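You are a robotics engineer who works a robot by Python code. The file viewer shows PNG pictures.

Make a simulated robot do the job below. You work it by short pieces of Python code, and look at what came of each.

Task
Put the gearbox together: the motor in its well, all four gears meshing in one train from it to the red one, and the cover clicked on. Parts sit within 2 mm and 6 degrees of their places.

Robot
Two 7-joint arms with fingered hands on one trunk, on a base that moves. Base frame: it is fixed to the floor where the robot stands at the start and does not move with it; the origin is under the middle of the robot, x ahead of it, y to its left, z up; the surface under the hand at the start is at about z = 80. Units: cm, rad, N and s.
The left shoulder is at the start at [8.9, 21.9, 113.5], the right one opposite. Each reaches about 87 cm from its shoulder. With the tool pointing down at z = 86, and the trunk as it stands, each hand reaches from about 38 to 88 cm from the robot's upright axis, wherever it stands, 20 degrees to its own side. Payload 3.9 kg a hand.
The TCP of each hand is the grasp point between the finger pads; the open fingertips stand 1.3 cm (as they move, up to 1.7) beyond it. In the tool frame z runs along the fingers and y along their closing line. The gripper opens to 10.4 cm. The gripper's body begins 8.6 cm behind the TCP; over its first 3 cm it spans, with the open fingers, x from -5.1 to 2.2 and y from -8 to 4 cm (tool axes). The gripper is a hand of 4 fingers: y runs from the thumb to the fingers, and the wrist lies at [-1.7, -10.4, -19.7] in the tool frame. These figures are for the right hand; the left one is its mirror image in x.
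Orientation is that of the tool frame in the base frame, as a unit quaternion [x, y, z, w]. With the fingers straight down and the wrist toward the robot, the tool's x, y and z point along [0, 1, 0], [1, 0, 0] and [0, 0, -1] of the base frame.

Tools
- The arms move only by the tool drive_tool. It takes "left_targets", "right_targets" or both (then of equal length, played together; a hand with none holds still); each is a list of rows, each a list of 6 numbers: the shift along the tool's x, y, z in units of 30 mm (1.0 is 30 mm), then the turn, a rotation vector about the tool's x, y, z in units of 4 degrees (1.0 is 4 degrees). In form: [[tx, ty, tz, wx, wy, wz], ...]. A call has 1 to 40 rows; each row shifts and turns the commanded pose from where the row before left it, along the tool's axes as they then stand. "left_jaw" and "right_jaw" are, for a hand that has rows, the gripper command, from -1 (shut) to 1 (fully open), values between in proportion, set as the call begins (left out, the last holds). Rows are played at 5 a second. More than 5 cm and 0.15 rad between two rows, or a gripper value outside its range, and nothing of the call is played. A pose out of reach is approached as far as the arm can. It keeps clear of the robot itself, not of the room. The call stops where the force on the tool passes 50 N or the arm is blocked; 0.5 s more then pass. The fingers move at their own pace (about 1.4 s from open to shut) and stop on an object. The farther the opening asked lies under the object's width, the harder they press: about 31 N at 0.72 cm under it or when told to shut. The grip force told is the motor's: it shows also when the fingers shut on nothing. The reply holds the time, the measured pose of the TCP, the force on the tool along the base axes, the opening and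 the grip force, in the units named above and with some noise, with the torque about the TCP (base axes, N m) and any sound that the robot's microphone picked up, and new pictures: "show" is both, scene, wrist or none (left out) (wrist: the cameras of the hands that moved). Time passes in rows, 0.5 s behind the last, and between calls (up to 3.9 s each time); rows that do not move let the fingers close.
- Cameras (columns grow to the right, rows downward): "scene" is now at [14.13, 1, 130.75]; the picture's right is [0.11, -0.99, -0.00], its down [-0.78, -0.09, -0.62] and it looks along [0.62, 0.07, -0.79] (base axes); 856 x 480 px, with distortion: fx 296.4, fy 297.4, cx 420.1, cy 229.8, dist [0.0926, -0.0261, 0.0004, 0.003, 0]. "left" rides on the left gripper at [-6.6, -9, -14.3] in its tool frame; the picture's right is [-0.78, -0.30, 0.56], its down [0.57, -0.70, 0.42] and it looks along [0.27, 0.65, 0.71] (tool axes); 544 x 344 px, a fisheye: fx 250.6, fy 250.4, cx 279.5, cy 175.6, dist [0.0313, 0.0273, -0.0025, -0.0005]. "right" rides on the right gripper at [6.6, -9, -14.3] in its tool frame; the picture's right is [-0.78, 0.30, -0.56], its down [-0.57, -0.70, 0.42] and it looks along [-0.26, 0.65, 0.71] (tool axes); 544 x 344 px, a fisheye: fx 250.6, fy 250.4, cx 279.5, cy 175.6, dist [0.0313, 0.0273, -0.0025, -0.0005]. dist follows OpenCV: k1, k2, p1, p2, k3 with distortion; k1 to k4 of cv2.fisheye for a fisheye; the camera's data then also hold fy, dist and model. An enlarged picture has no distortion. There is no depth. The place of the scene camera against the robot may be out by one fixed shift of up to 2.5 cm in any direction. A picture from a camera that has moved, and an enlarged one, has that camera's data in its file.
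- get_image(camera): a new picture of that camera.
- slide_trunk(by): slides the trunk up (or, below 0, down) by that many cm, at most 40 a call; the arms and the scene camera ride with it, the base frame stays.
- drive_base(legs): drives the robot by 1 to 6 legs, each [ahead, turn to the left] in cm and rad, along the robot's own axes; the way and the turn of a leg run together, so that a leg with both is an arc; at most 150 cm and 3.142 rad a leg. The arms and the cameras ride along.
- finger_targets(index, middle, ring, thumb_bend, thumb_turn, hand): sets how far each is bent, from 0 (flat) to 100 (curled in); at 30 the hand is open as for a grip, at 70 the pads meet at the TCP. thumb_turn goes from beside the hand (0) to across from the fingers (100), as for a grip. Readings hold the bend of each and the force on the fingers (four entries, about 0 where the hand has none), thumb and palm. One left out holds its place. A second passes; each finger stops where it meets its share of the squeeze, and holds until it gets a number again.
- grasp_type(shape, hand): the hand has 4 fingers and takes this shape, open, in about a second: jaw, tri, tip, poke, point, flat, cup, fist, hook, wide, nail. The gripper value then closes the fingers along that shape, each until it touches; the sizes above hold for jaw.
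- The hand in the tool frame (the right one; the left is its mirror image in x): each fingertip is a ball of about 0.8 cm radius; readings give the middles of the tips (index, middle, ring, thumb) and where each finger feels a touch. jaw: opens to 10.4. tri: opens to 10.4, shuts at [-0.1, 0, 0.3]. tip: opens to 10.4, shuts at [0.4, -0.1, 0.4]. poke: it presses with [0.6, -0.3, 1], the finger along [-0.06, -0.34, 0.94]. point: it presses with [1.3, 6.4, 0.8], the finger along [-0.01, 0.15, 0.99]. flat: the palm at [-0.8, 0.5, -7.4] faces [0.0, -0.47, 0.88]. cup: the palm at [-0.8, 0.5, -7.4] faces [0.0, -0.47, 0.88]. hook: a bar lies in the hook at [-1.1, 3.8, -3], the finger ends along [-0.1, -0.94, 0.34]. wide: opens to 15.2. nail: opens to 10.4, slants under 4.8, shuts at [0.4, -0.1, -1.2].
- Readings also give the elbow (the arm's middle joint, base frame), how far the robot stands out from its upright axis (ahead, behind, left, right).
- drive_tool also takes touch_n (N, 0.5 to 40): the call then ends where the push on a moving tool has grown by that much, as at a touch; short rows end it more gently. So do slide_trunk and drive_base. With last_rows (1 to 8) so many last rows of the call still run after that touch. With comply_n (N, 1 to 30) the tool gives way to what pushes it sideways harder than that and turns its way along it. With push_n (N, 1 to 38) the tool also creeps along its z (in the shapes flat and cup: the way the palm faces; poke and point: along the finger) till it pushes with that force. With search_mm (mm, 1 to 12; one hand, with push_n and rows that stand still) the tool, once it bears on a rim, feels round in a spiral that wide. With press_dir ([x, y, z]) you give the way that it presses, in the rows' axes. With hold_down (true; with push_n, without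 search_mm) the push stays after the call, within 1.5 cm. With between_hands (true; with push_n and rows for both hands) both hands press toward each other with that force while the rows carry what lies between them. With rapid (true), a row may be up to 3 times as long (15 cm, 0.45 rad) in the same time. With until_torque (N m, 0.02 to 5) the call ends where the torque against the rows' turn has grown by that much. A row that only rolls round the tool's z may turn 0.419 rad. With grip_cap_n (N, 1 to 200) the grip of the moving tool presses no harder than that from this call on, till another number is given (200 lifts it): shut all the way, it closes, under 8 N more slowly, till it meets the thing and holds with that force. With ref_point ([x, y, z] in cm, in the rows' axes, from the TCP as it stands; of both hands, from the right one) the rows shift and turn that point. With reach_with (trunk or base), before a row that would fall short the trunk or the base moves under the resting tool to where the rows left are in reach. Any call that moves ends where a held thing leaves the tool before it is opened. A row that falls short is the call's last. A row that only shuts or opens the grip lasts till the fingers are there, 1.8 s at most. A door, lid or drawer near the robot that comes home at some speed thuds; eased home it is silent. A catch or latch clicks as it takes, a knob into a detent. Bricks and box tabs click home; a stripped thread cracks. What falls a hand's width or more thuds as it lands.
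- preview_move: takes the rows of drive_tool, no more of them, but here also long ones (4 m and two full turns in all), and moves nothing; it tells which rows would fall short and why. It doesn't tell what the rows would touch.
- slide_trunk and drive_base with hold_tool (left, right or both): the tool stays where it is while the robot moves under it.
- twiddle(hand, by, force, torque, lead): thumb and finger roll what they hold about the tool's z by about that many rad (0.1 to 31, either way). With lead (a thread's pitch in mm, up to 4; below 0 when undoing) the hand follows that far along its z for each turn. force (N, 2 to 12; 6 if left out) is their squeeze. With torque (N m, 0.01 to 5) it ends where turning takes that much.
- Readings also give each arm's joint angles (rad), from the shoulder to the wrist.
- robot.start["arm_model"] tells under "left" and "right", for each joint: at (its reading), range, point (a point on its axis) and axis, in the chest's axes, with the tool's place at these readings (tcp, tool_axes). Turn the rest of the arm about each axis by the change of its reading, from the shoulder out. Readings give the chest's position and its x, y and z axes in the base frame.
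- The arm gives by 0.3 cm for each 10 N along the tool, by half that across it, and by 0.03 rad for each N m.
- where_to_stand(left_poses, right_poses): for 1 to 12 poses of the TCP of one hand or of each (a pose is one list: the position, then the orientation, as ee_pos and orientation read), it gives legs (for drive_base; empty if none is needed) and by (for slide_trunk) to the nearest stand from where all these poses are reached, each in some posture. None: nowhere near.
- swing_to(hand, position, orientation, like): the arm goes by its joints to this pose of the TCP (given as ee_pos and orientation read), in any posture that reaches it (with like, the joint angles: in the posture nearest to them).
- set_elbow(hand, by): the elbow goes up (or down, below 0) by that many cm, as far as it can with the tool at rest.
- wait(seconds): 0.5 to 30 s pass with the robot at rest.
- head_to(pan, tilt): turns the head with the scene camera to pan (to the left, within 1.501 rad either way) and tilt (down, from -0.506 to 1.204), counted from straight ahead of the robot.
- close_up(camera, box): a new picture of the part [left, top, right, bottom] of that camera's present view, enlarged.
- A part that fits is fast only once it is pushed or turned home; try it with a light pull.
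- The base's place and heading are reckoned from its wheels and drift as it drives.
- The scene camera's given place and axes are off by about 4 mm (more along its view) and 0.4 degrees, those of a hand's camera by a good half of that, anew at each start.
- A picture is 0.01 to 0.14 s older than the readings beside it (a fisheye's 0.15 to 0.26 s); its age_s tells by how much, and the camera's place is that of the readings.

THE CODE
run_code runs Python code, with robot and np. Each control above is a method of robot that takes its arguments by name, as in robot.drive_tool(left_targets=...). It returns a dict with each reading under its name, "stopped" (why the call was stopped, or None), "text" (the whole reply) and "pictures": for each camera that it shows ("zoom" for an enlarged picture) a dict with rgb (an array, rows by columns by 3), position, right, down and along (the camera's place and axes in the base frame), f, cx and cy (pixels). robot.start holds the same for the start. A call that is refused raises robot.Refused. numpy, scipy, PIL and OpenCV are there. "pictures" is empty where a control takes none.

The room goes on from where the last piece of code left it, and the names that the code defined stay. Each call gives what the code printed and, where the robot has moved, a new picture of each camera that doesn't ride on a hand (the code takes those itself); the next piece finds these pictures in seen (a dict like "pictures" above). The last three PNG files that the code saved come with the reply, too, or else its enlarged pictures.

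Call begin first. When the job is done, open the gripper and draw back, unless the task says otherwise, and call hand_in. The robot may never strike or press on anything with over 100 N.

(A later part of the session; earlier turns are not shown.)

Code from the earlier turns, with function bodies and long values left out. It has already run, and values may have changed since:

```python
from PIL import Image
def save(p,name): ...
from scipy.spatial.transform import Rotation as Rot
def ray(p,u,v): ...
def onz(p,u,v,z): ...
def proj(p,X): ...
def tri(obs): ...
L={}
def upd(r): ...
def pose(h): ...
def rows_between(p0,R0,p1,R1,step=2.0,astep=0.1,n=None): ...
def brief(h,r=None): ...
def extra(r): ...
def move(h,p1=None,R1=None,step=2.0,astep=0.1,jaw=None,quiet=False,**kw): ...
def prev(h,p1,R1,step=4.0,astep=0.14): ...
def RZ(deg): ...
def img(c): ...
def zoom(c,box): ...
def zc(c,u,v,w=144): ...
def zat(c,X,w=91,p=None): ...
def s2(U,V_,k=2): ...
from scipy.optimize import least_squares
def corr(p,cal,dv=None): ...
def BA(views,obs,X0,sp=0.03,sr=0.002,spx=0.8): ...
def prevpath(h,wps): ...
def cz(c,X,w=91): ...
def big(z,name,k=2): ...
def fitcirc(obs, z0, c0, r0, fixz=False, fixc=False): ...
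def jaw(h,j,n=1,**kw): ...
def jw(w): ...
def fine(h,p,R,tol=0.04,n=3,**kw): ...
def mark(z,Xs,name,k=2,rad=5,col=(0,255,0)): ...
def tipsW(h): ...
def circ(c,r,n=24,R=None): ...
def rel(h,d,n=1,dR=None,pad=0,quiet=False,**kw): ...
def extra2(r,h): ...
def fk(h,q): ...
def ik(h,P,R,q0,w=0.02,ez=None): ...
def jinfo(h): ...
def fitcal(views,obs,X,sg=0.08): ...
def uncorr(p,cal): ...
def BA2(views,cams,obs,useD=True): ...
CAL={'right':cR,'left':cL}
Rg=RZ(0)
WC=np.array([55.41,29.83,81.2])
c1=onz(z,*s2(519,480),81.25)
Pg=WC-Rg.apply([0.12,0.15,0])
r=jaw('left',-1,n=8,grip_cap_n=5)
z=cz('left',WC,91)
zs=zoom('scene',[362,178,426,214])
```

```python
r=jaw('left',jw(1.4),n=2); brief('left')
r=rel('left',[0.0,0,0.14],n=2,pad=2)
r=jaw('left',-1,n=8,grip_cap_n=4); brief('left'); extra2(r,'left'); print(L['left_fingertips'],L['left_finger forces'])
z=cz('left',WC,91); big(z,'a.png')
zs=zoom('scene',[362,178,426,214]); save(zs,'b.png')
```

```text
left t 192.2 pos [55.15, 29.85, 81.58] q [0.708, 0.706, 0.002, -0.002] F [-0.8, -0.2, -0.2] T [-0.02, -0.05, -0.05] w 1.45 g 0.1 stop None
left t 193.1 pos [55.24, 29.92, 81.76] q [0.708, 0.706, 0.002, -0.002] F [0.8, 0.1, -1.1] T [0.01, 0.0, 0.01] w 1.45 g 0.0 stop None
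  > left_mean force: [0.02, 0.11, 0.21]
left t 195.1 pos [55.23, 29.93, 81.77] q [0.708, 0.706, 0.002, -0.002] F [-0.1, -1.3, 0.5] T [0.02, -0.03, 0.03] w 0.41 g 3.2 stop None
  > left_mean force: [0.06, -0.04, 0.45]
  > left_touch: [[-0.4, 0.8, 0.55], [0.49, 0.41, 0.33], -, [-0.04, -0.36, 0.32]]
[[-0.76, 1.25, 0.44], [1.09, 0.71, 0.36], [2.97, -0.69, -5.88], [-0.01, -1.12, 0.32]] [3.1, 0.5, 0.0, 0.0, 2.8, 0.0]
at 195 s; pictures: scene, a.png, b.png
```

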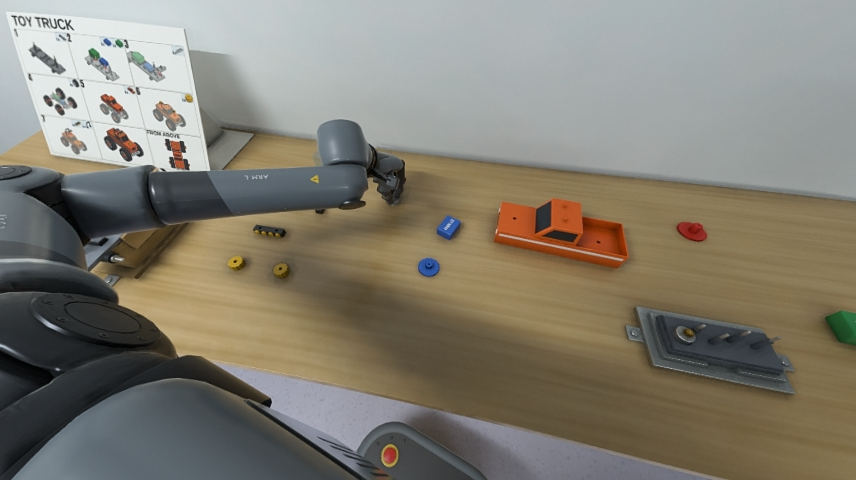

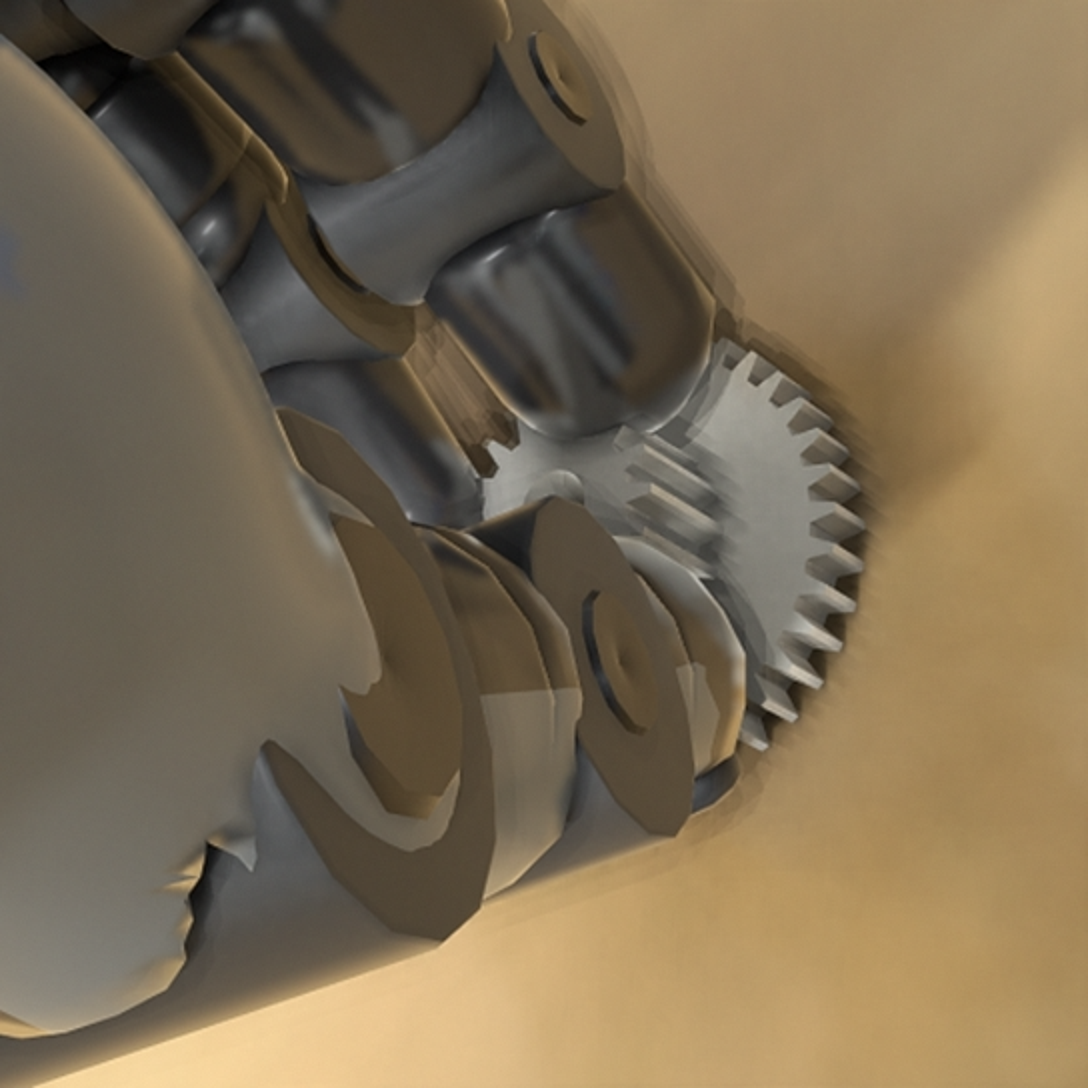

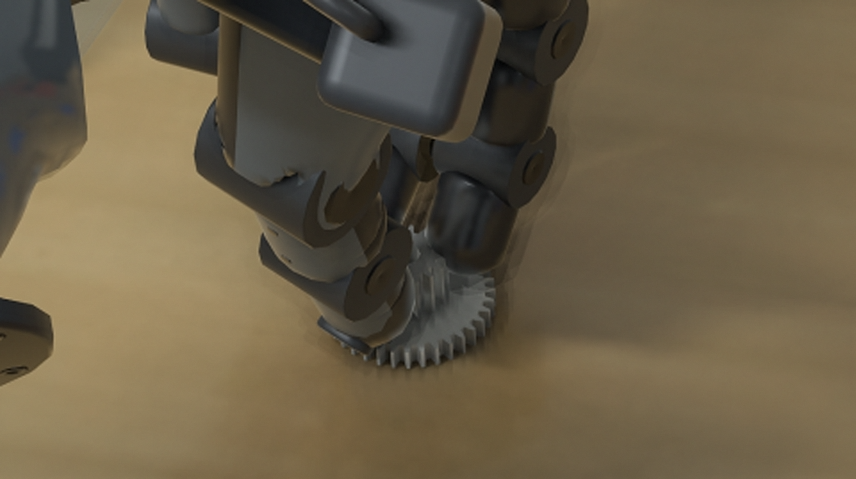

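```python
r=jaw('left',-1,n=4,grip_cap_n=6); brief('left'); extra2(r,'left'); print(L['left_fingertips'],L['left_finger forces'])
Pgrip,Rgrip=pose('left')
r=rel('left',[0,0,1.5],n=5,pad=2); print(L['left_fingertips'],L['left_finger forces'])
P,R=pose('left')
z=cz('left',P+R.apply([0,0,0.3]),91); big(z,'a.png')
zs=zoom('scene',[362,174,426,210]); save(zs,'b.png')
```

```text
left t 196.0 pos [55.23, 29.92, 81.79] q [0.708, 0.706, 0.002, -0.002] F [0.1, 0.0, 0.5] T [-0.01, 0.01, 0.01] w 0.33 g 5.2 stop None
  > left_mean force: [0.2, 0.08, 0.33]
  > left_touch: [[-0.43, 0.85, 0.53], [0.52, 0.53, 0.37], -, [0.0, -0.43, 0.39]]
[[-0.79, 1.17, 0.33], [1.09, 0.71, 0.36], [2.98, -0.42, -6.24], [0.1, -0.98, 0.32]] [4.0, 0.9, 0.1, 0.1, 3.9, 0.1]
left t 197.5 pos [55.24, 29.87, 83.26] q [0.708, 0.706, 0.002, -0.002] F [-0.7, 0.0, -0.3] T [0.0, -0.02, 0.01] w 0.43 g 5.3 stop None
  > left_mean force: [0.06, 0.33, -0.05]
  > left_touch: [[-0.3, 0.63, 0.34], [0.5, 0.54, 0.43], -, [0.04, -0.29, 0.4]]
[[-0.79, 1.17, 0.33], [1.16, 0.65, 0.37], [2.99, -0.52, -6.34], [0.02, -1.04, 0.24]] [4.0, 1.6, 0.0, 0.1, 4.1, 0.0]
at 198 s; pictures: scene, a.png, b.png
```

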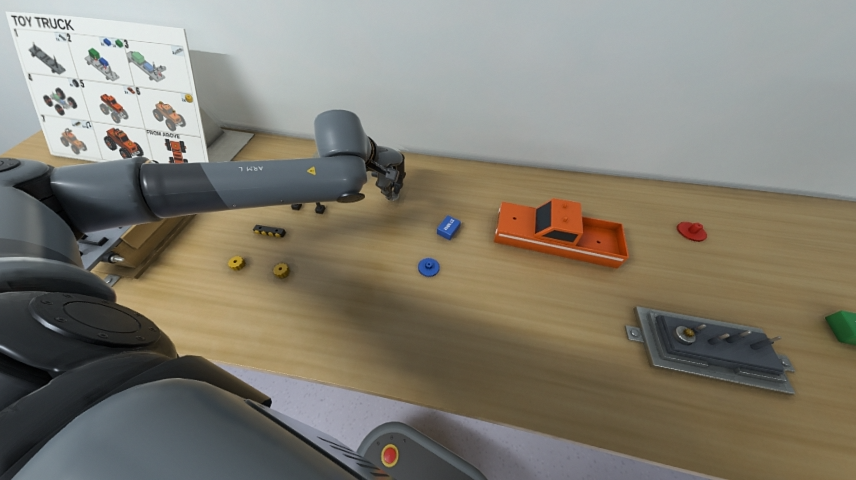

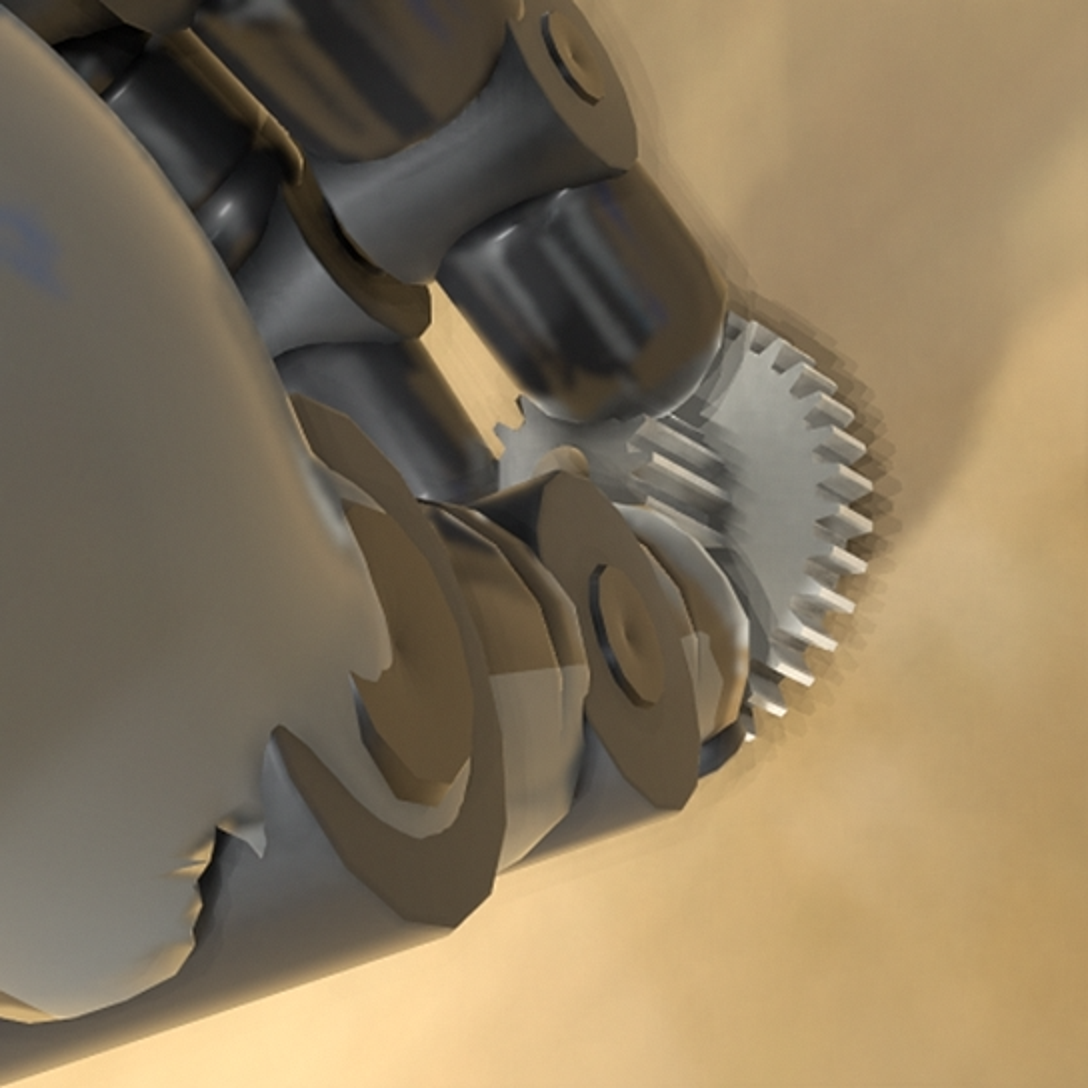

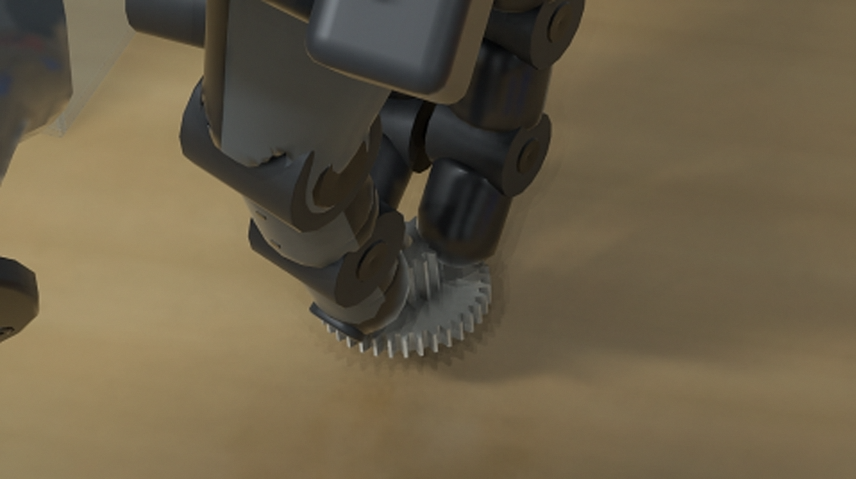

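```python
r=rel('left',[0,0,11],n=8,quiet=True)
r=move('left',[56,5,95],RZ(-15),step=2,quiet=True); jinfo('left')
r=upd(robot.head_to(pan=-0.55,tilt=0.85))
def obspose(T,phi,tilt,off=(6.5,3,8)):
    R=RZ(phi)*Rot.from_euler('x',-tilt,degrees=True); return np.array(T)-R.apply(off),R
for phi in [60,75,90]:
    P,R=obspose([48.6,-28,86],phi,45)
    q,e,mg,el=ik('right',P,R,np.array(L['right_joint angles']));print(phi,P,'cam',P+R.apply([6.6,-9,-14.3]),'wrist',P+R.apply([-1.7,-10.4,-19.7]),q,round(e,2),round(mg,2),el)
jinfo('right')
```

```text
q [0.492, 1.529, -0.508, 2.232, 1.031, -1.126, 0.944] elbow [15.79, 50.36, 111.79]
60 [ 50.34  -37.986  89.536] cam [ 36.387 -48.954  93.283] wrist [ 41.17  -57.269  96.112] [ 0.175  0.434  0.732  1.671  1.74  -1.745 -1.071] 0.0 0.26 [ 14.519 -35.882  87.183]
75 [ 52.865 -37.195  89.536] cam [ 42.226 -51.401  93.283] wrist [ 48.999 -58.194  96.112] [ 0.406  0.529  0.659  1.334  1.752 -1.962 -1.188] 0.0 0.05 [ 20.989 -37.333  90.929]
90 [ 55.1   -35.778  89.536] cam [ 48.5   -52.254  93.283] wrist [ 56.8   -57.062  96.112] [ 0.63   0.812  0.156  0.879  2.072 -1.987 -1.447] 0.0 0.02 [ 25.336 -41.437  98.827]
   q [0.199, 1.023, 0.545, 1.719, 1.166, -1.674, -0.225] elbow [14.36, -47.64, 98.94]
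at 202 s; pictures: scene
```

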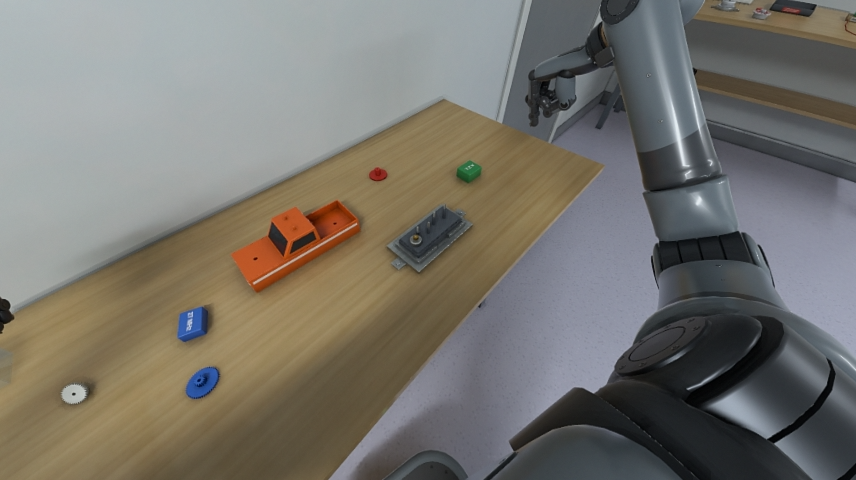

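```python
brief('left'); print(L['left_fingertips'])
zs=zoom('scene',[35,370,115,415]); save(zs,'a.png')
save(img('left'),'b.png')
print(r['text'])
```

```text
left t 202.1 pos [55.29, 29.3, 94.23] q [0.708, 0.706, 0.0, -0.002] F [0.1, 0.7, 0.5] T [-0.01, 0.0, -0.01] w 0.04 g 5.7 stop None
[[-0.65, 0.73, 0.25], [1.14, 0.37, 0.3], [2.99, -0.48, -6.4], [0.0, -0.54, 0.0]]
time_s: 202.1
left_ee_pos: [55.29, 29.3, 94.23]
left_orientation: [0.708, 0.706, 0.0, -0.002]
left_wrist_force: [0.1, 0.7, 0.5]
left_ft_torque: [-0.01, 0.0, -0.01]
left_gripper_width: 0.04
left_grasp_force: 5.7
left_shape: tri
left_bend: [70.0, 71.0, 100.0, 72.0, 100.0]
left_finger forces: [0.0, 0.0, 0.1, 0.0, 0.0, 0.0]
left_fingertips: [[-0.65, 0.73, 0.25], [1.14, 0.37, 0.3], [2.99, -0.48, -6.4], [0.0, -0.54, 0.0]]
left_joint angles: [0.492, 1.529, -0.508, 2.232, 1.031, -1.126, 0.944]
left_elbow: [15.79, 50.36, 111.79]
right_ee_pos: [49.98, -55.95, 99.94]
right_orientation: [0.643, 0.766, 0.0, -0.001]
right_wrist_force: [0.2, 0.1, -0.2]
right_ft_torque: [0.0, -0.02, -0.02]
right_gripper_width: 0.01
right_grasp_force: 0.0
right_shape: poke
right_bend: [71.0, 93.0, 95.0, 100.0, 100.0]
right_finger forces: [0.0, 0.0, 0.0, 0.0, 0.0, 0.1]
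right_fingertips: [[0.74, 0.0, 0.28], [-1.15, -0.45, -4.56], [-2.96, -0.77, -5.47], [0.72, -0.29, -4.03]]
right_joint angles: [0.199, 1.023, 0.545, 1.719, 1.166, -1.674, -0.225]
right_elbow: [14.36, -47.64, 98.94]
trunk travel left (down, up): [-57.2, 36.8]
robot x, y, heading: [-0.03, 0.1, 0.003]
stands out: [60.1, 23.5, 57.0, 63.4]
chest position: [0.06, 0.12, 111.76]
chest axes: [[1.0, 0.0, -0.0001], [0.0, 1.0, 0.0001], [0.0001, -0.0001, 1.0]]
head pan, tilt: [-0.548, 0.85]
at 202 s; pictures: a.png, b.png
```

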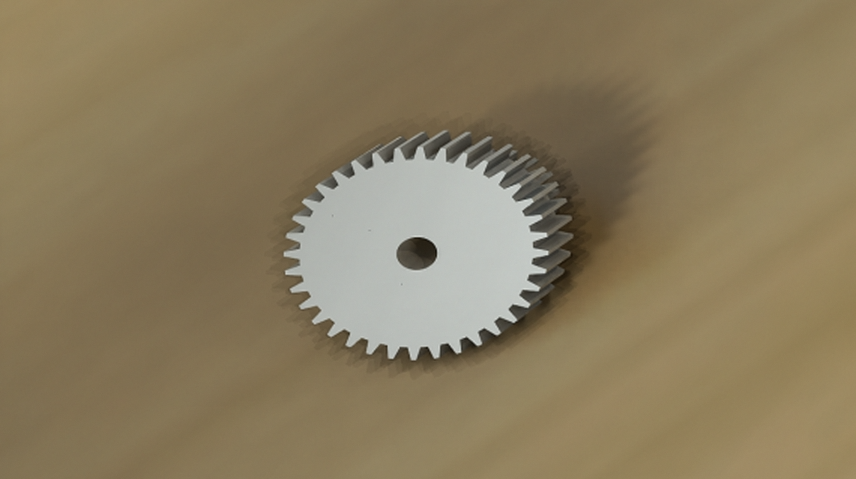

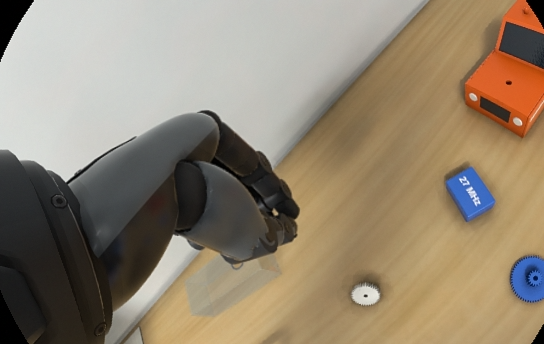

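```python
Pv=np.array([46,-32,114.]); cpos=np.array(img('scene')['position'])
xv=(cpos-Pv)/np.linalg.norm(cpos-Pv); yv=np.cross([0,0,-1],xv); yv/=np.linalg.norm(yv); zv=np.cross(xv,yv)
Rv=Rot.from_matrix(np.c_[xv,yv,zv]); print(xv,yv,zv)
r=move('right',Pv,Rv,step=3); jinfo('right')
r=upd(robot.head_to(pan=-0.8,tilt=0.35))
ims=[]
for shp,w in [('tip',1.4),('nail',1.4),('nail',3.2),('tip',3.2)]:
    if L['right_shape']!=shp: r=upd(robot.grasp_type(shape=shp,hand='right'))
    r=jaw('right',jw(w),n=3)
    z=zat('scene',tipsW('right')[[0,3]].mean(0),70); ims.append(z['rgb']); print(shp,w,L['right_fingertips'],z['f'],np.linalg.norm(np.array(z['position'])-Pv))
Image.fromarray(np.vstack([np.hstack([ims[0][:470],ims[1][:470]]),np.hstack([ims[3][:470],ims[2][:470]])])).save('a.png')
```

```text
[-0.717  0.59   0.37 ] [0.635 0.772 0.   ] [-0.286  0.235 -0.929]
right t 204.7 pos [45.82, -32.07, 114.1] q [0.331, 0.925, 0.065, -0.177] F [-0.1, -0.4, 0.2] T [0.0, -0.01, -0.01] w 0.01 g 0.0 stop None
  > right joints allow a turn about the tool's z of: [1.745, -0.873]
   q [0.565, 1.363, 0.197, 1.782, 2.154, -1.775, -0.049] elbow [17.57, -49.62, 111.2]
tip 1.4 [[0.81, 1.39, 0.33], [-1.15, -0.36, -4.59], [-2.96, -0.77, -5.47], [-0.07, -1.6, 0.36]] 3646.5 46.44664896416102
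nail 1.4 [[0.8, 1.32, -1.22], [-1.15, -0.36, -4.59], [-2.96, -0.77, -5.47], [0.11, -1.64, -1.46]] 3642.3 46.44664896416102
nail 3.2 [[0.9, 2.29, -1.1], [-1.15, -0.36, -4.59], [-2.96, -0.77, -5.47], [0.1, -2.34, -1.27]] 3642.3 46.44664896416102
tip 3.2 [[0.87, 2.26, 0.5], [-1.15, -0.36, -4.59], [-2.96, -0.77, -5.47], [-0.01, -2.55, 0.37]] 3646.5 46.44664896416102
at 218 s; pictures: scene, a.png
```

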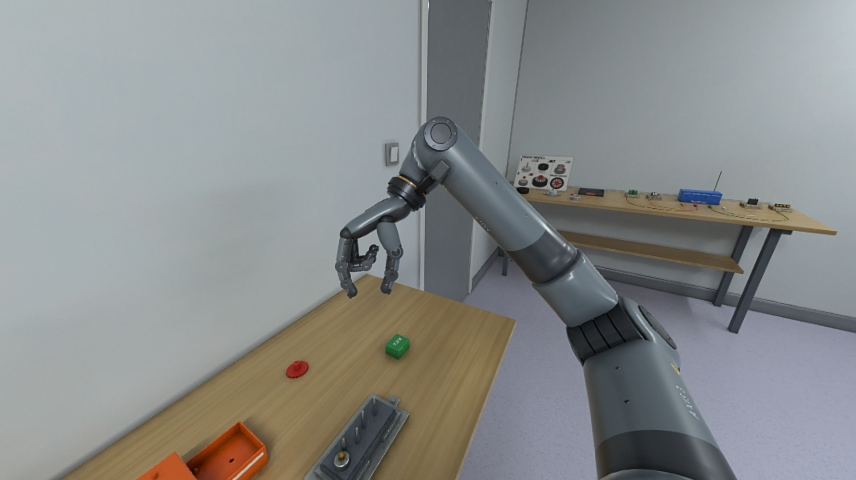

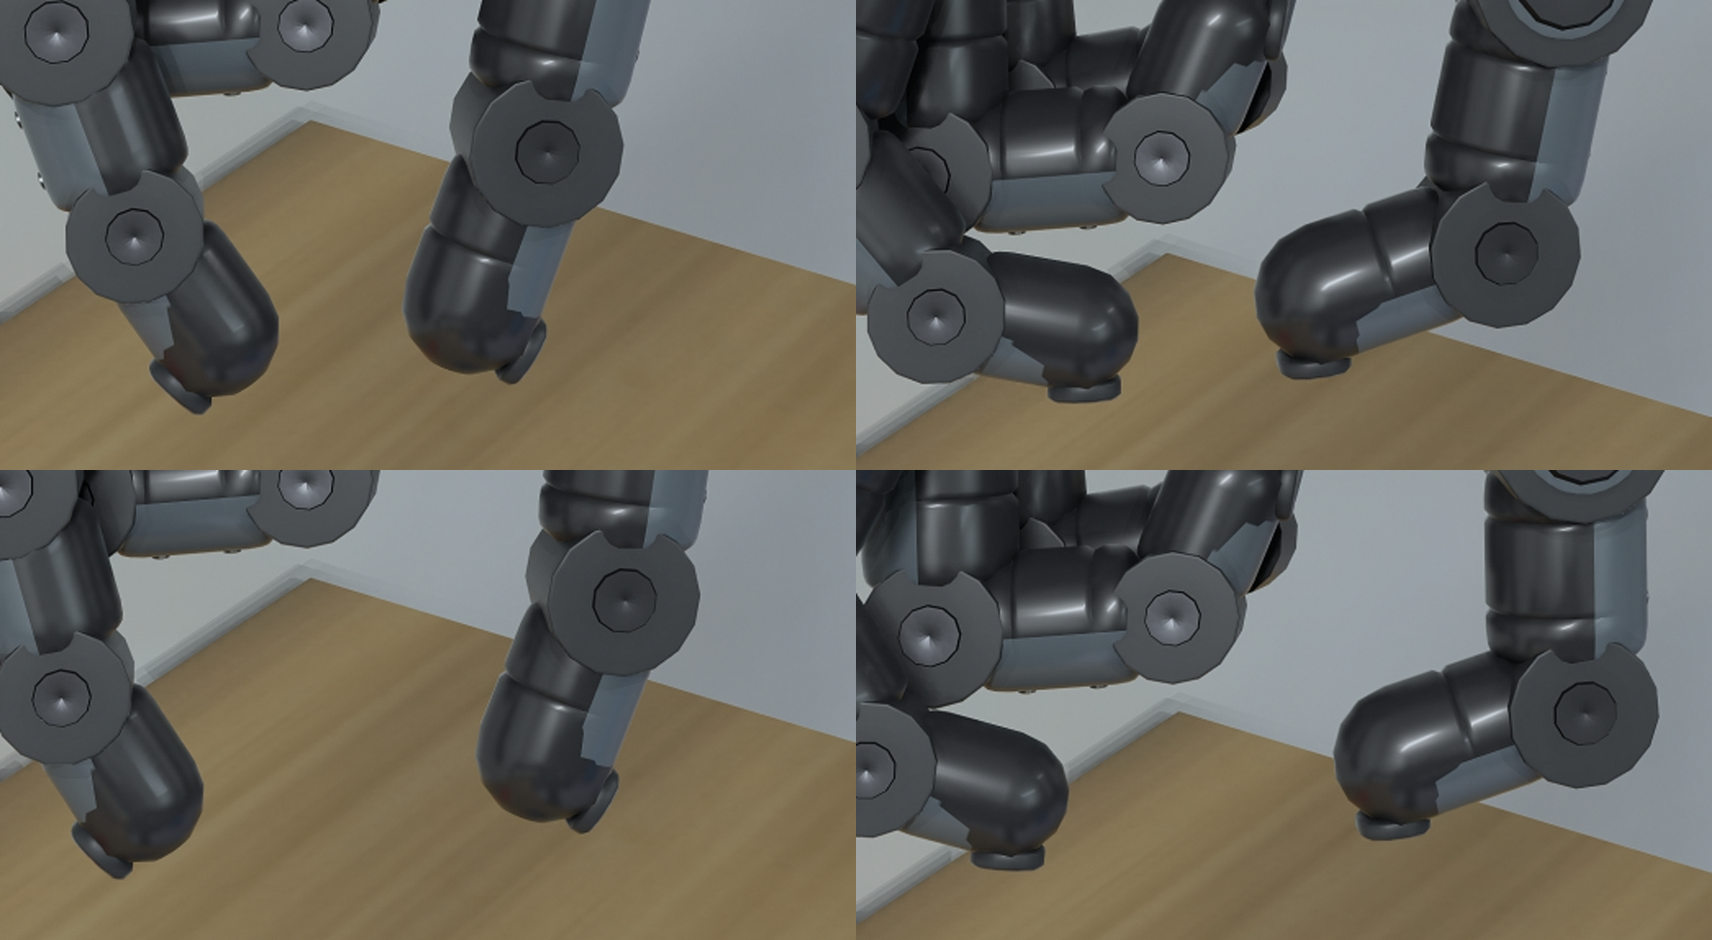

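```python
r=move('right',[50,-54,102],RZ(10),step=3,quiet=True)
r=upd(robot.head_to(pan=0.35,tilt=0.9))
r=upd(robot.grasp_type(shape='tip',hand='left'))
p=img('left'); p=corr(p,CAL['left'])
S=img('scene'); save(S,'c.png')
msk=(S['rgb'].min(2)>165)&(np.ptp(S['rgb'].astype(int),axis=2)<25); msk[:200]=0; msk[:,:330]=0; msk[:,470:]=0
vv,uu=np.nonzero(msk); print(len(uu),uu.mean(),vv.mean())
W0=onz(S,uu.mean(),vv.mean(),81.3)+[0.6,-1.2,0]; print(W0)
VW=[]
for i,R in enumerate([RZ(-35),RZ(30)]):
    P=W0-R.apply([-3,2,6.0])
    r=move('left',P,R,step=2.5,quiet=True)
    r=upd(robot.wait(seconds=0.5))
    z=cz('left',W0); VW.append(z); big(z,'abc'[i]+'.png')
```

```text
94 354.63829787234044 252.87234042553192
[41.265 25.833 81.3  ]
at 228 s; pictures: scene, c.png, a.png, b.png
```

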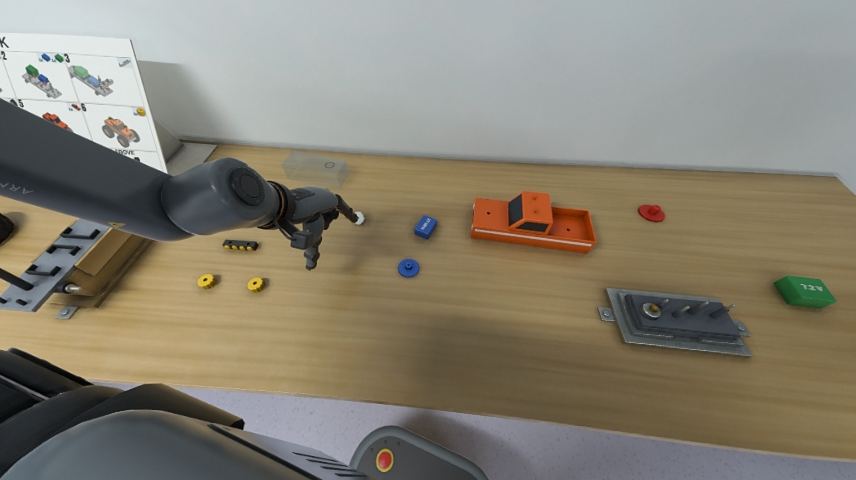

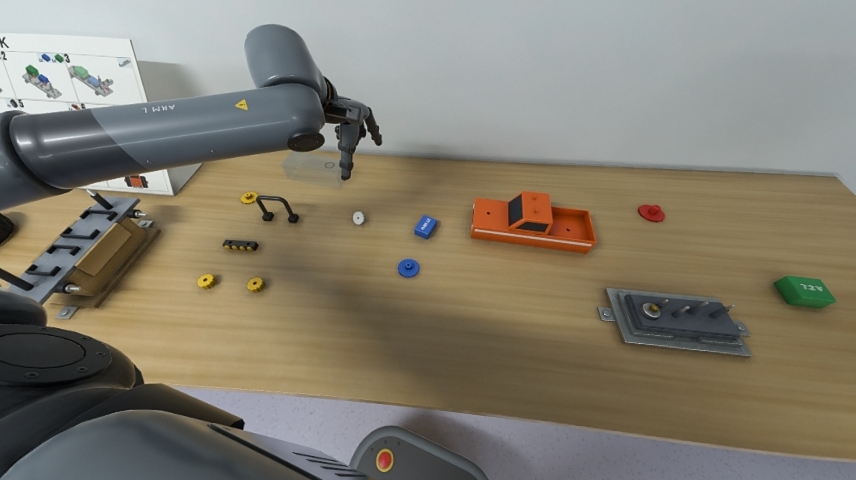

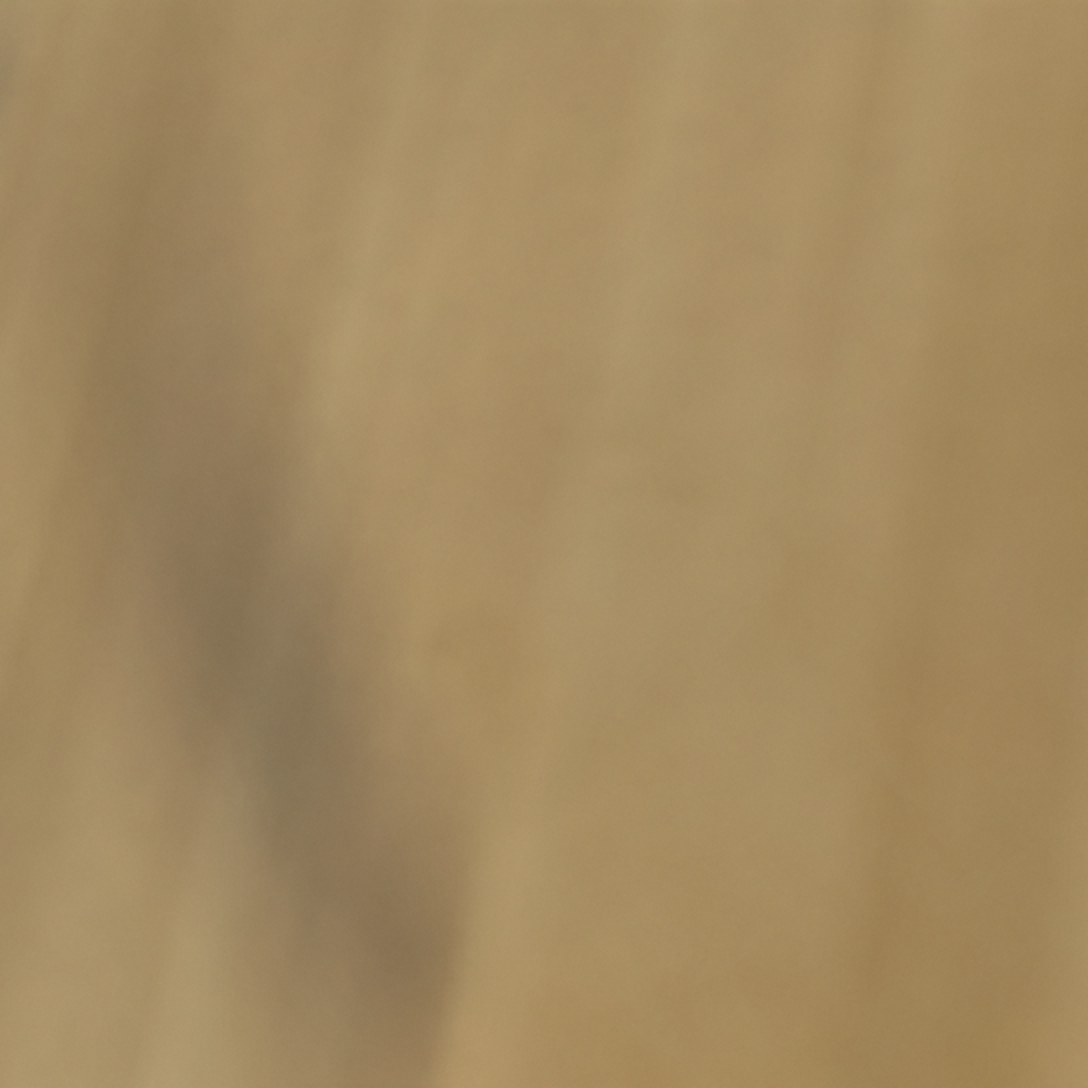

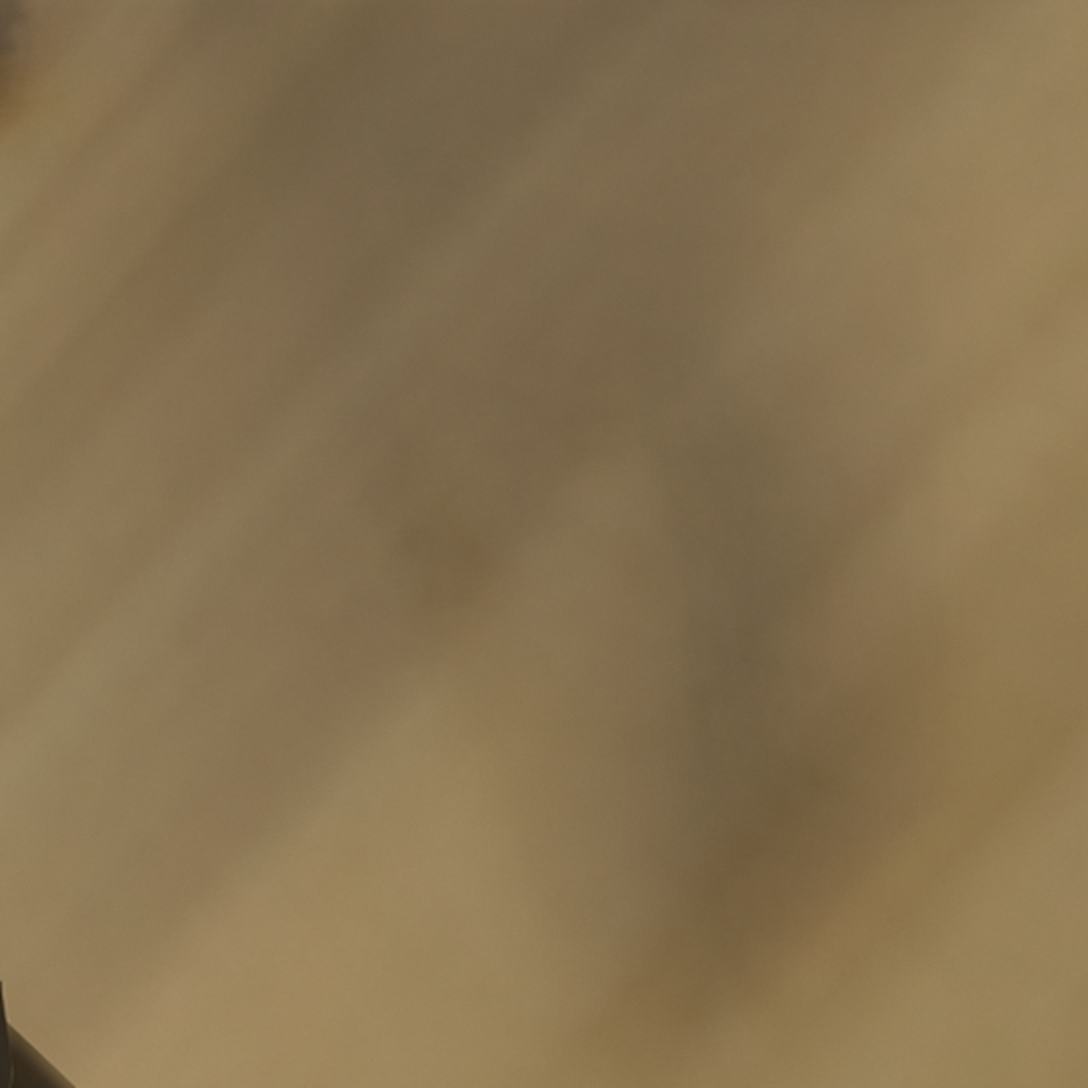

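```python
W0=onz(S,358.5,217.5,81.3)+[0.6,-1.2,0]; print(W0)
VW=[]
for i,R in enumerate([RZ(30),RZ(-35)]):
    P=W0-R.apply([-3,2,7.0])
    r=move('left',P,R,step=2.5,quiet=True)
    r=upd(robot.wait(seconds=0.5))
    z=cz('left',W0); VW.append(z); big(z,'abc'[i]+'.png')
```

```text
[49.902 29.46  81.3  ]
at 232 s; pictures: scene, a.png, b.png
```

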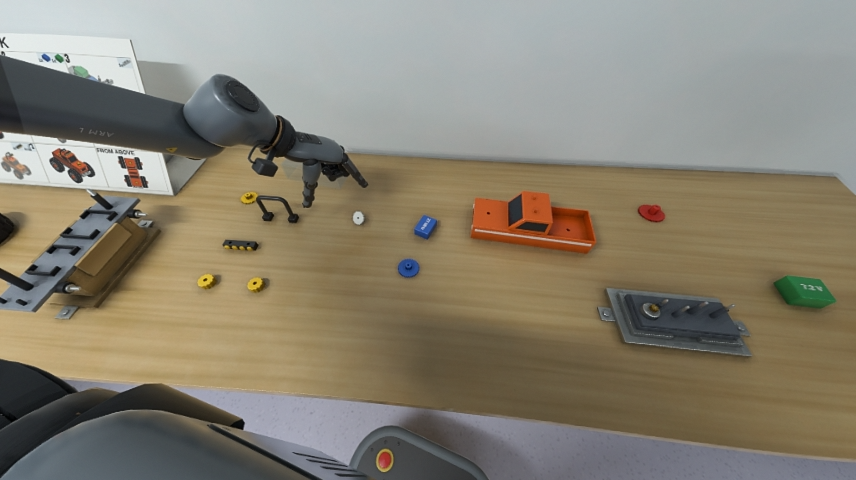

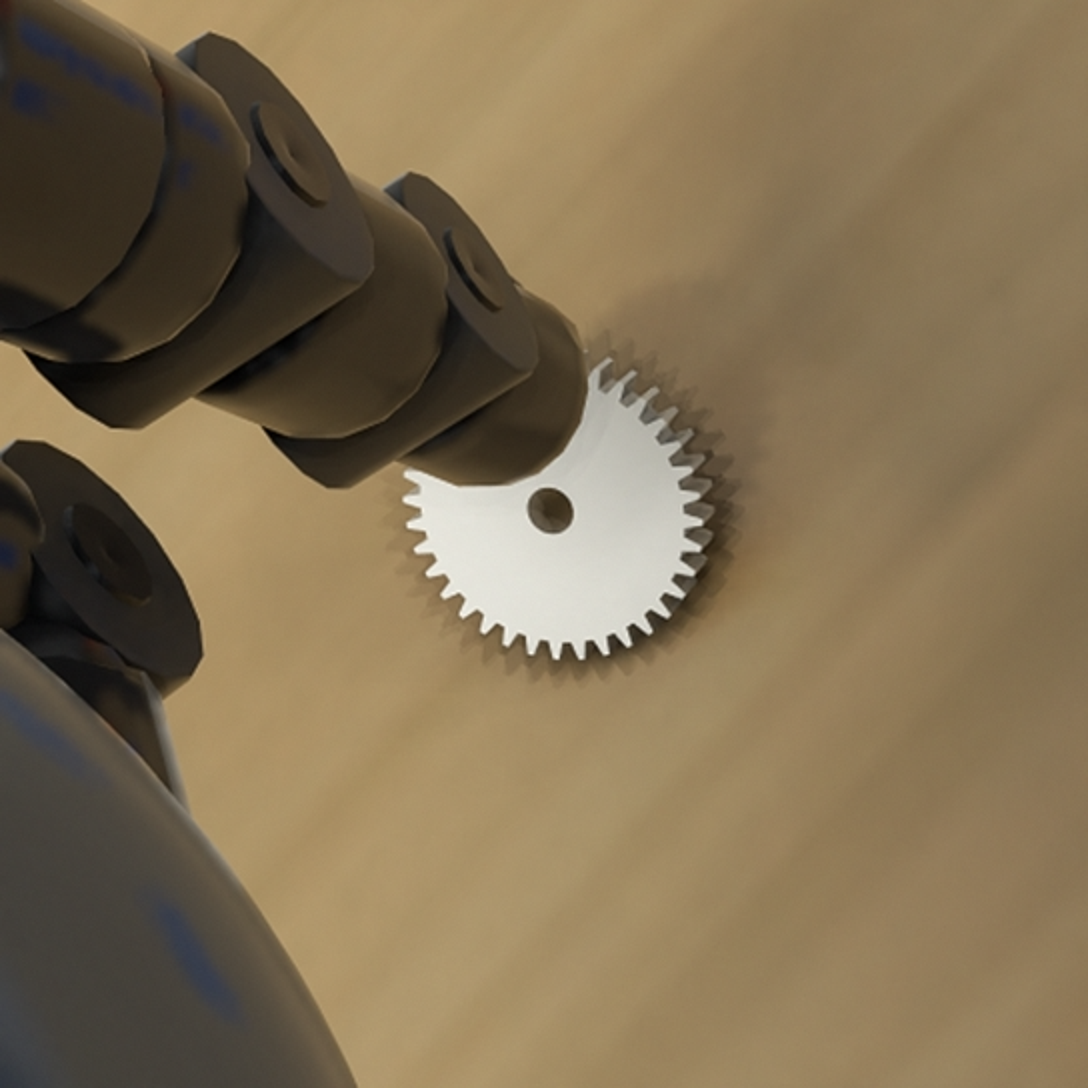

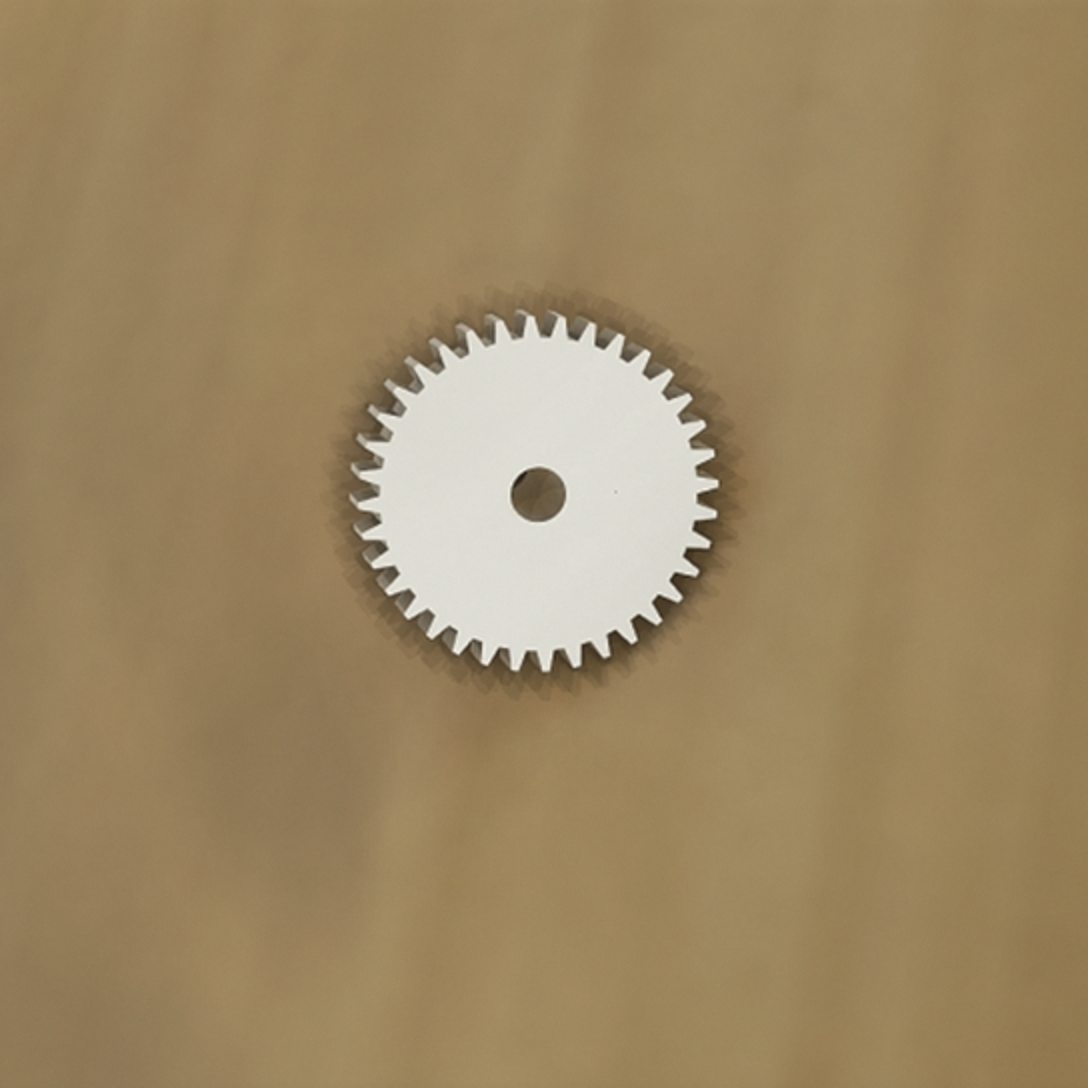

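```python
def fit3(obs,c0,n0,r0,fixr=False,cobs=[]):
    n0=np.array(n0,float)/np.linalg.norm(n0); e1=np.cross(n0,[0.3,1,0.01]);e1/=np.linalg.norm(e1);e2=np.cross(n0,e1)
    rays=[ray(v,*s2(*uv)) for v,l in obs for uv in l]; cr=[ray(v,*s2(*uv)) for v,uv in cobs]
    def f(x):
        c=x[:3];n=n0+x[3]*e1+x[4]*e2;n/=np.linalg.norm(n);r=r0 if fixr else x[5]
        res=[np.linalg.norm(o+d*((c-o)@n)/(d@n)-c)-r for o,d in rays]
        for o,d in cr: res+=list(np.cross(d,c-o))
        return np.array(res+[1e-3*(x[5]-r0)])
    s=least_squares(f,np.r_[c0,0,0,r0]);x=s.x;n=n0+x[3]*e1+x[4]*e2;n/=np.linalg.norm(n)
    return x[:3],n,x[5],np.abs(s.fun).max()
c,res=tri([(VW[0],*s2(551,511)),(VW[1],*s2(538,494))]);print(c,res)
A_=[(403,499),(414,551),(460,615),(557,659),(605,655),(668,616),(701,548),(699,495),(675,414),(609,359)]
B_=[(358,505),(378,414),(443,345),(532,316),(646,353),(713,454),(710,544),(660,624),(546,672),(429,637),(378,589)]
for n0 in [(-0.7,0,0.7),(-0.5,-0.5,0.6),(0,0,1)]:
    print(fit3([(VW[0],A_),(VW[1],B_)],c,n0,1.52))
print(VW[0]['position'],VW[1]['position'])
```

```text
[49.764 29.402 81.285] [0.05116347604912645, 0.051163476049126785]
(array([49.829, 29.387, 81.215]), array([-0.597,  0.069,  0.799]), np.float64(1.495455699368703), np.float64(0.09753912456534208))
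(array([49.829, 29.387, 81.215]), array([-0.597,  0.069,  0.799]), np.float64(1.495450238858297), np.float64(0.09752128981863417))
(array([49.829, 29.387, 81.215]), array([-0.597,  0.069,  0.799]), np.float64(1.4954490481137797), np.float64(0.09751737484132739))
[ 31.122  22.385 101.138] [ 38.586  33.13  102.019]
at 232 s; pictures: none, as the robot has not moved
```

```python
def fitn(obs,c0,n0,r0):
    # normal from outline shapes only: each view gets its own centre at the fixed distance
    n0=np.array(n0,float)/np.linalg.norm(n0); e1=np.cross(n0,[0.3,1,0.01]);e1/=np.linalg.norm(e1);e2=np.cross(n0,e1)
    RS=[[ray(v,*uv) for uv in l] for v,l in obs]
    def f(x):
        n=n0+x[0]*e1+x[1]*e2;n/=np.linalg.norm(n);res=[]
        for i,rs in enumerate(RS):
            c=x[2+3*i:5+3*i]
            res+=[np.linalg.norm(o+d*((c-o)@n)/(d@n)-c)-r0 for o,d in rs]
        return np.array(res)
    s=least_squares(f,np.r_[0,0,np.tile(c0,len(obs))]);x=s.x;n=n0+x[0]*e1+x[1]*e2;n/=np.linalg.norm(n)
    return n,x[2:].reshape(-1,3),np.abs(s.fun).max()
C_=[(285,272),(293,216),(353,162),(420,146),(486,161),(541,219),(548,254),(522,315),(458,353),(414,360),(348,343),(300,307)]
n_,cs,e=fitn([(VW[0],[s2(*a) for a in A_]),(VW[1],[s2(*a) for a in B_]),(zs,C_)],c,(-0.73,0.1,0.68),1.52);print(n_,cs,e,np.degrees(np.arccos(n_[2])))
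print(fitn([(VW[0],[s2(*a) for a in A_]),(VW[1],[s2(*a) for a in B_])],c,(-0.73,0.1,0.68),1.52))
```

```text
[-0.644  0.219  0.733] [[ 49.223  29.099  82.032]
 [ 49.864  29.408  81.027]
 [ 12.89   -6.471 131.118]] 0.03904161624658187 42.85216368540289
(array([-0.644,  0.219,  0.733]), array([[49.223, 29.099, 82.032],
       [49.864, 29.408, 81.027]]), np.float64(0.03904152381212289))
at 232 s; pictures: none, as the robot has not moved
```

```python
def plane(v,a,b):
    o,d1=ray(v,*a);o,d2=ray(v,*b);m=np.cross(d1,d2);return m/np.linalg.norm(m)
mB=plane(VW[1],s2(443,345),s2(433,337.5)); mS=plane(zs,(486,161),(511,144)); mS2=plane(zs,(548,254),(572,234))
for m in (mS,mS2):
    n=np.cross(mB,m);n/=np.linalg.norm(n);n*=np.sign(n[2]);print(n,np.degrees(np.arccos(n[2])),np.degrees(np.arctan2(n[1],n[0])))
cS=onz(zs,417,253,81.3);print(cS)
print(fitn([(zs,C_)],cS,(-0.68,0.2,0.7),1.52))
for t in (0.3,0.4): print(t,proj(zs,[cS-t*n_])-proj(zs,[cS]),2*(proj(VW[1],[c-t*n_])-proj(VW[1],[c])),2*(proj(VW[0],[c-t*n_])-proj(VW[0],[c])))
```

```text
[-0.717  0.233  0.657] 48.96079246148167 161.9984411883027
[-0.764  0.242  0.598] 53.28885898987844 162.4058390540357
[49.684 30.972 81.3  ]
(array([-0.706,  0.226,  0.671]), array([[49.555, 30.849, 81.472]]), np.float64(0.025428107295478064))
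0.3 [[ 20.384 -11.443]] [[-6.128 -5.632]] [[11.948 -7.614]]
0.4 [[ 27.12  -15.225]] [[-8.135 -7.478]] [[ 15.881 -10.12 ]]
at 232 s; pictures: none, as the robot has not moved
```

```python
r=move('left',[50,33,93],RZ(-60),step=2.5,quiet=True)
r=jaw('left',jw(3.0),n=3); t3=np.array(L['left_fingertips']);print(t3)
r=jaw('left',jw(4.2),n=3); print(L['left_fingertips'])
Cg=np.array([49.92,29.36,81.27]); az=np.radians(72); ax=np.array([np.cos(az),np.sin(az),0])
pm=np.array([-0.43,-0.08,0.37]); 
R0=RZ(-108+10.8); print(R0.apply(np.array([-0.87,4.55,0.07])/4.63),-ax)
def flip_pose(th,C):
    R=Rot.from_rotvec(-ax*np.radians(th))*R0
    return np.array(C)-R.apply(pm),R
q=np.array(L['left_joint angles'])
for th,C in [(-35,Cg),(0,Cg),(25,Cg+[-2,-1,0]),(50,Cg+[-4,-2,0])]:
    P,R=flip_pose(th,C); q,e,mg,el=ik('left',P,R,q)
    print(th,'wrist',P+R.apply([1.7,-10.4,-19.7]),'cam',P+R.apply([-6.6,-9,-14.3]),'ring',P+R.apply([4.2,0,-3.5]),q,round(e,2),round(mg,2),el)
print('rollbar feet',onz(S,268,217,80.5),onz(S,293,219,80.5),'lightbar',onz(S,240,245,81),'nuts',onz(S,256,284,81),onz(S,207,281,81),'rx',onz(S,426,227,82))
o,d=ray(S,284,200);print([ (o+d*(z_-o[2])/d[2]).round(1) for z_ in (84,85,86)])
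```

```text
[[-0.92  2.12  0.45]
 [ 1.13 -0.35 -4.56]
 [ 3.02 -0.74 -5.46]
 [ 0.04 -2.39  0.31]]
[[-0.9, 2.8, 0.39], [1.13, -0.35, -4.56], [3.02, -0.74, -5.46], [-0.04, -2.94, 0.31]]
[-0.31  -0.951 -0.015] [-0.309 -0.951 -0.   ]
-35 wrist [64.248 35.783 97.619] cam [54.249 35.951 97.722] ring [55.83  28.269 81.823] [-1.132  2.546  0.437  1.522 -0.182  1.08   1.361] 10.04 0.02 [ 23.515  41.221 125.397]
0 wrist [ 53.327  39.332 101.34 ] cam [44.917 38.983 95.94 ] ring [54.503 28.7   85.14 ] [-1.132  2.546  0.348  1.603  0.126  0.868  0.824] 2.6 0.02 [ 23.384  41.419 125.276]
25 wrist [43.246 40.957 99.527] cam [37.709 39.675 91.298] ring [50.541 28.338 86.706] [-1.132  2.343  0.324  1.859  0.402  0.65   0.217] 0.0 0.02 [ 18.989  45.266 124.278]
50 wrist [34.651 42.1   94.292] cam [32.856 39.602 84.777] ring [46.134 28.12  87.253] [-1.132  2.195  0.218  2.121  0.968  0.671 -0.739] 0.0 0.02 [ 15.251  47.61  123.067]
rollbar feet [43.161 49.756 80.5  ] [44.529 44.369 80.5  ] lightbar [34.786 49.654 81.   ] nuts [28.624 40.859 81.   ] [26.269 49.493 81.   ] rx [51.343 15.588 82.   ]
[array([46.3, 46.5, 84. ]), array([45.6, 45.5, 85. ]), array([44.9, 44.6, 86. ])]
at 236 s; pictures: scene
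```

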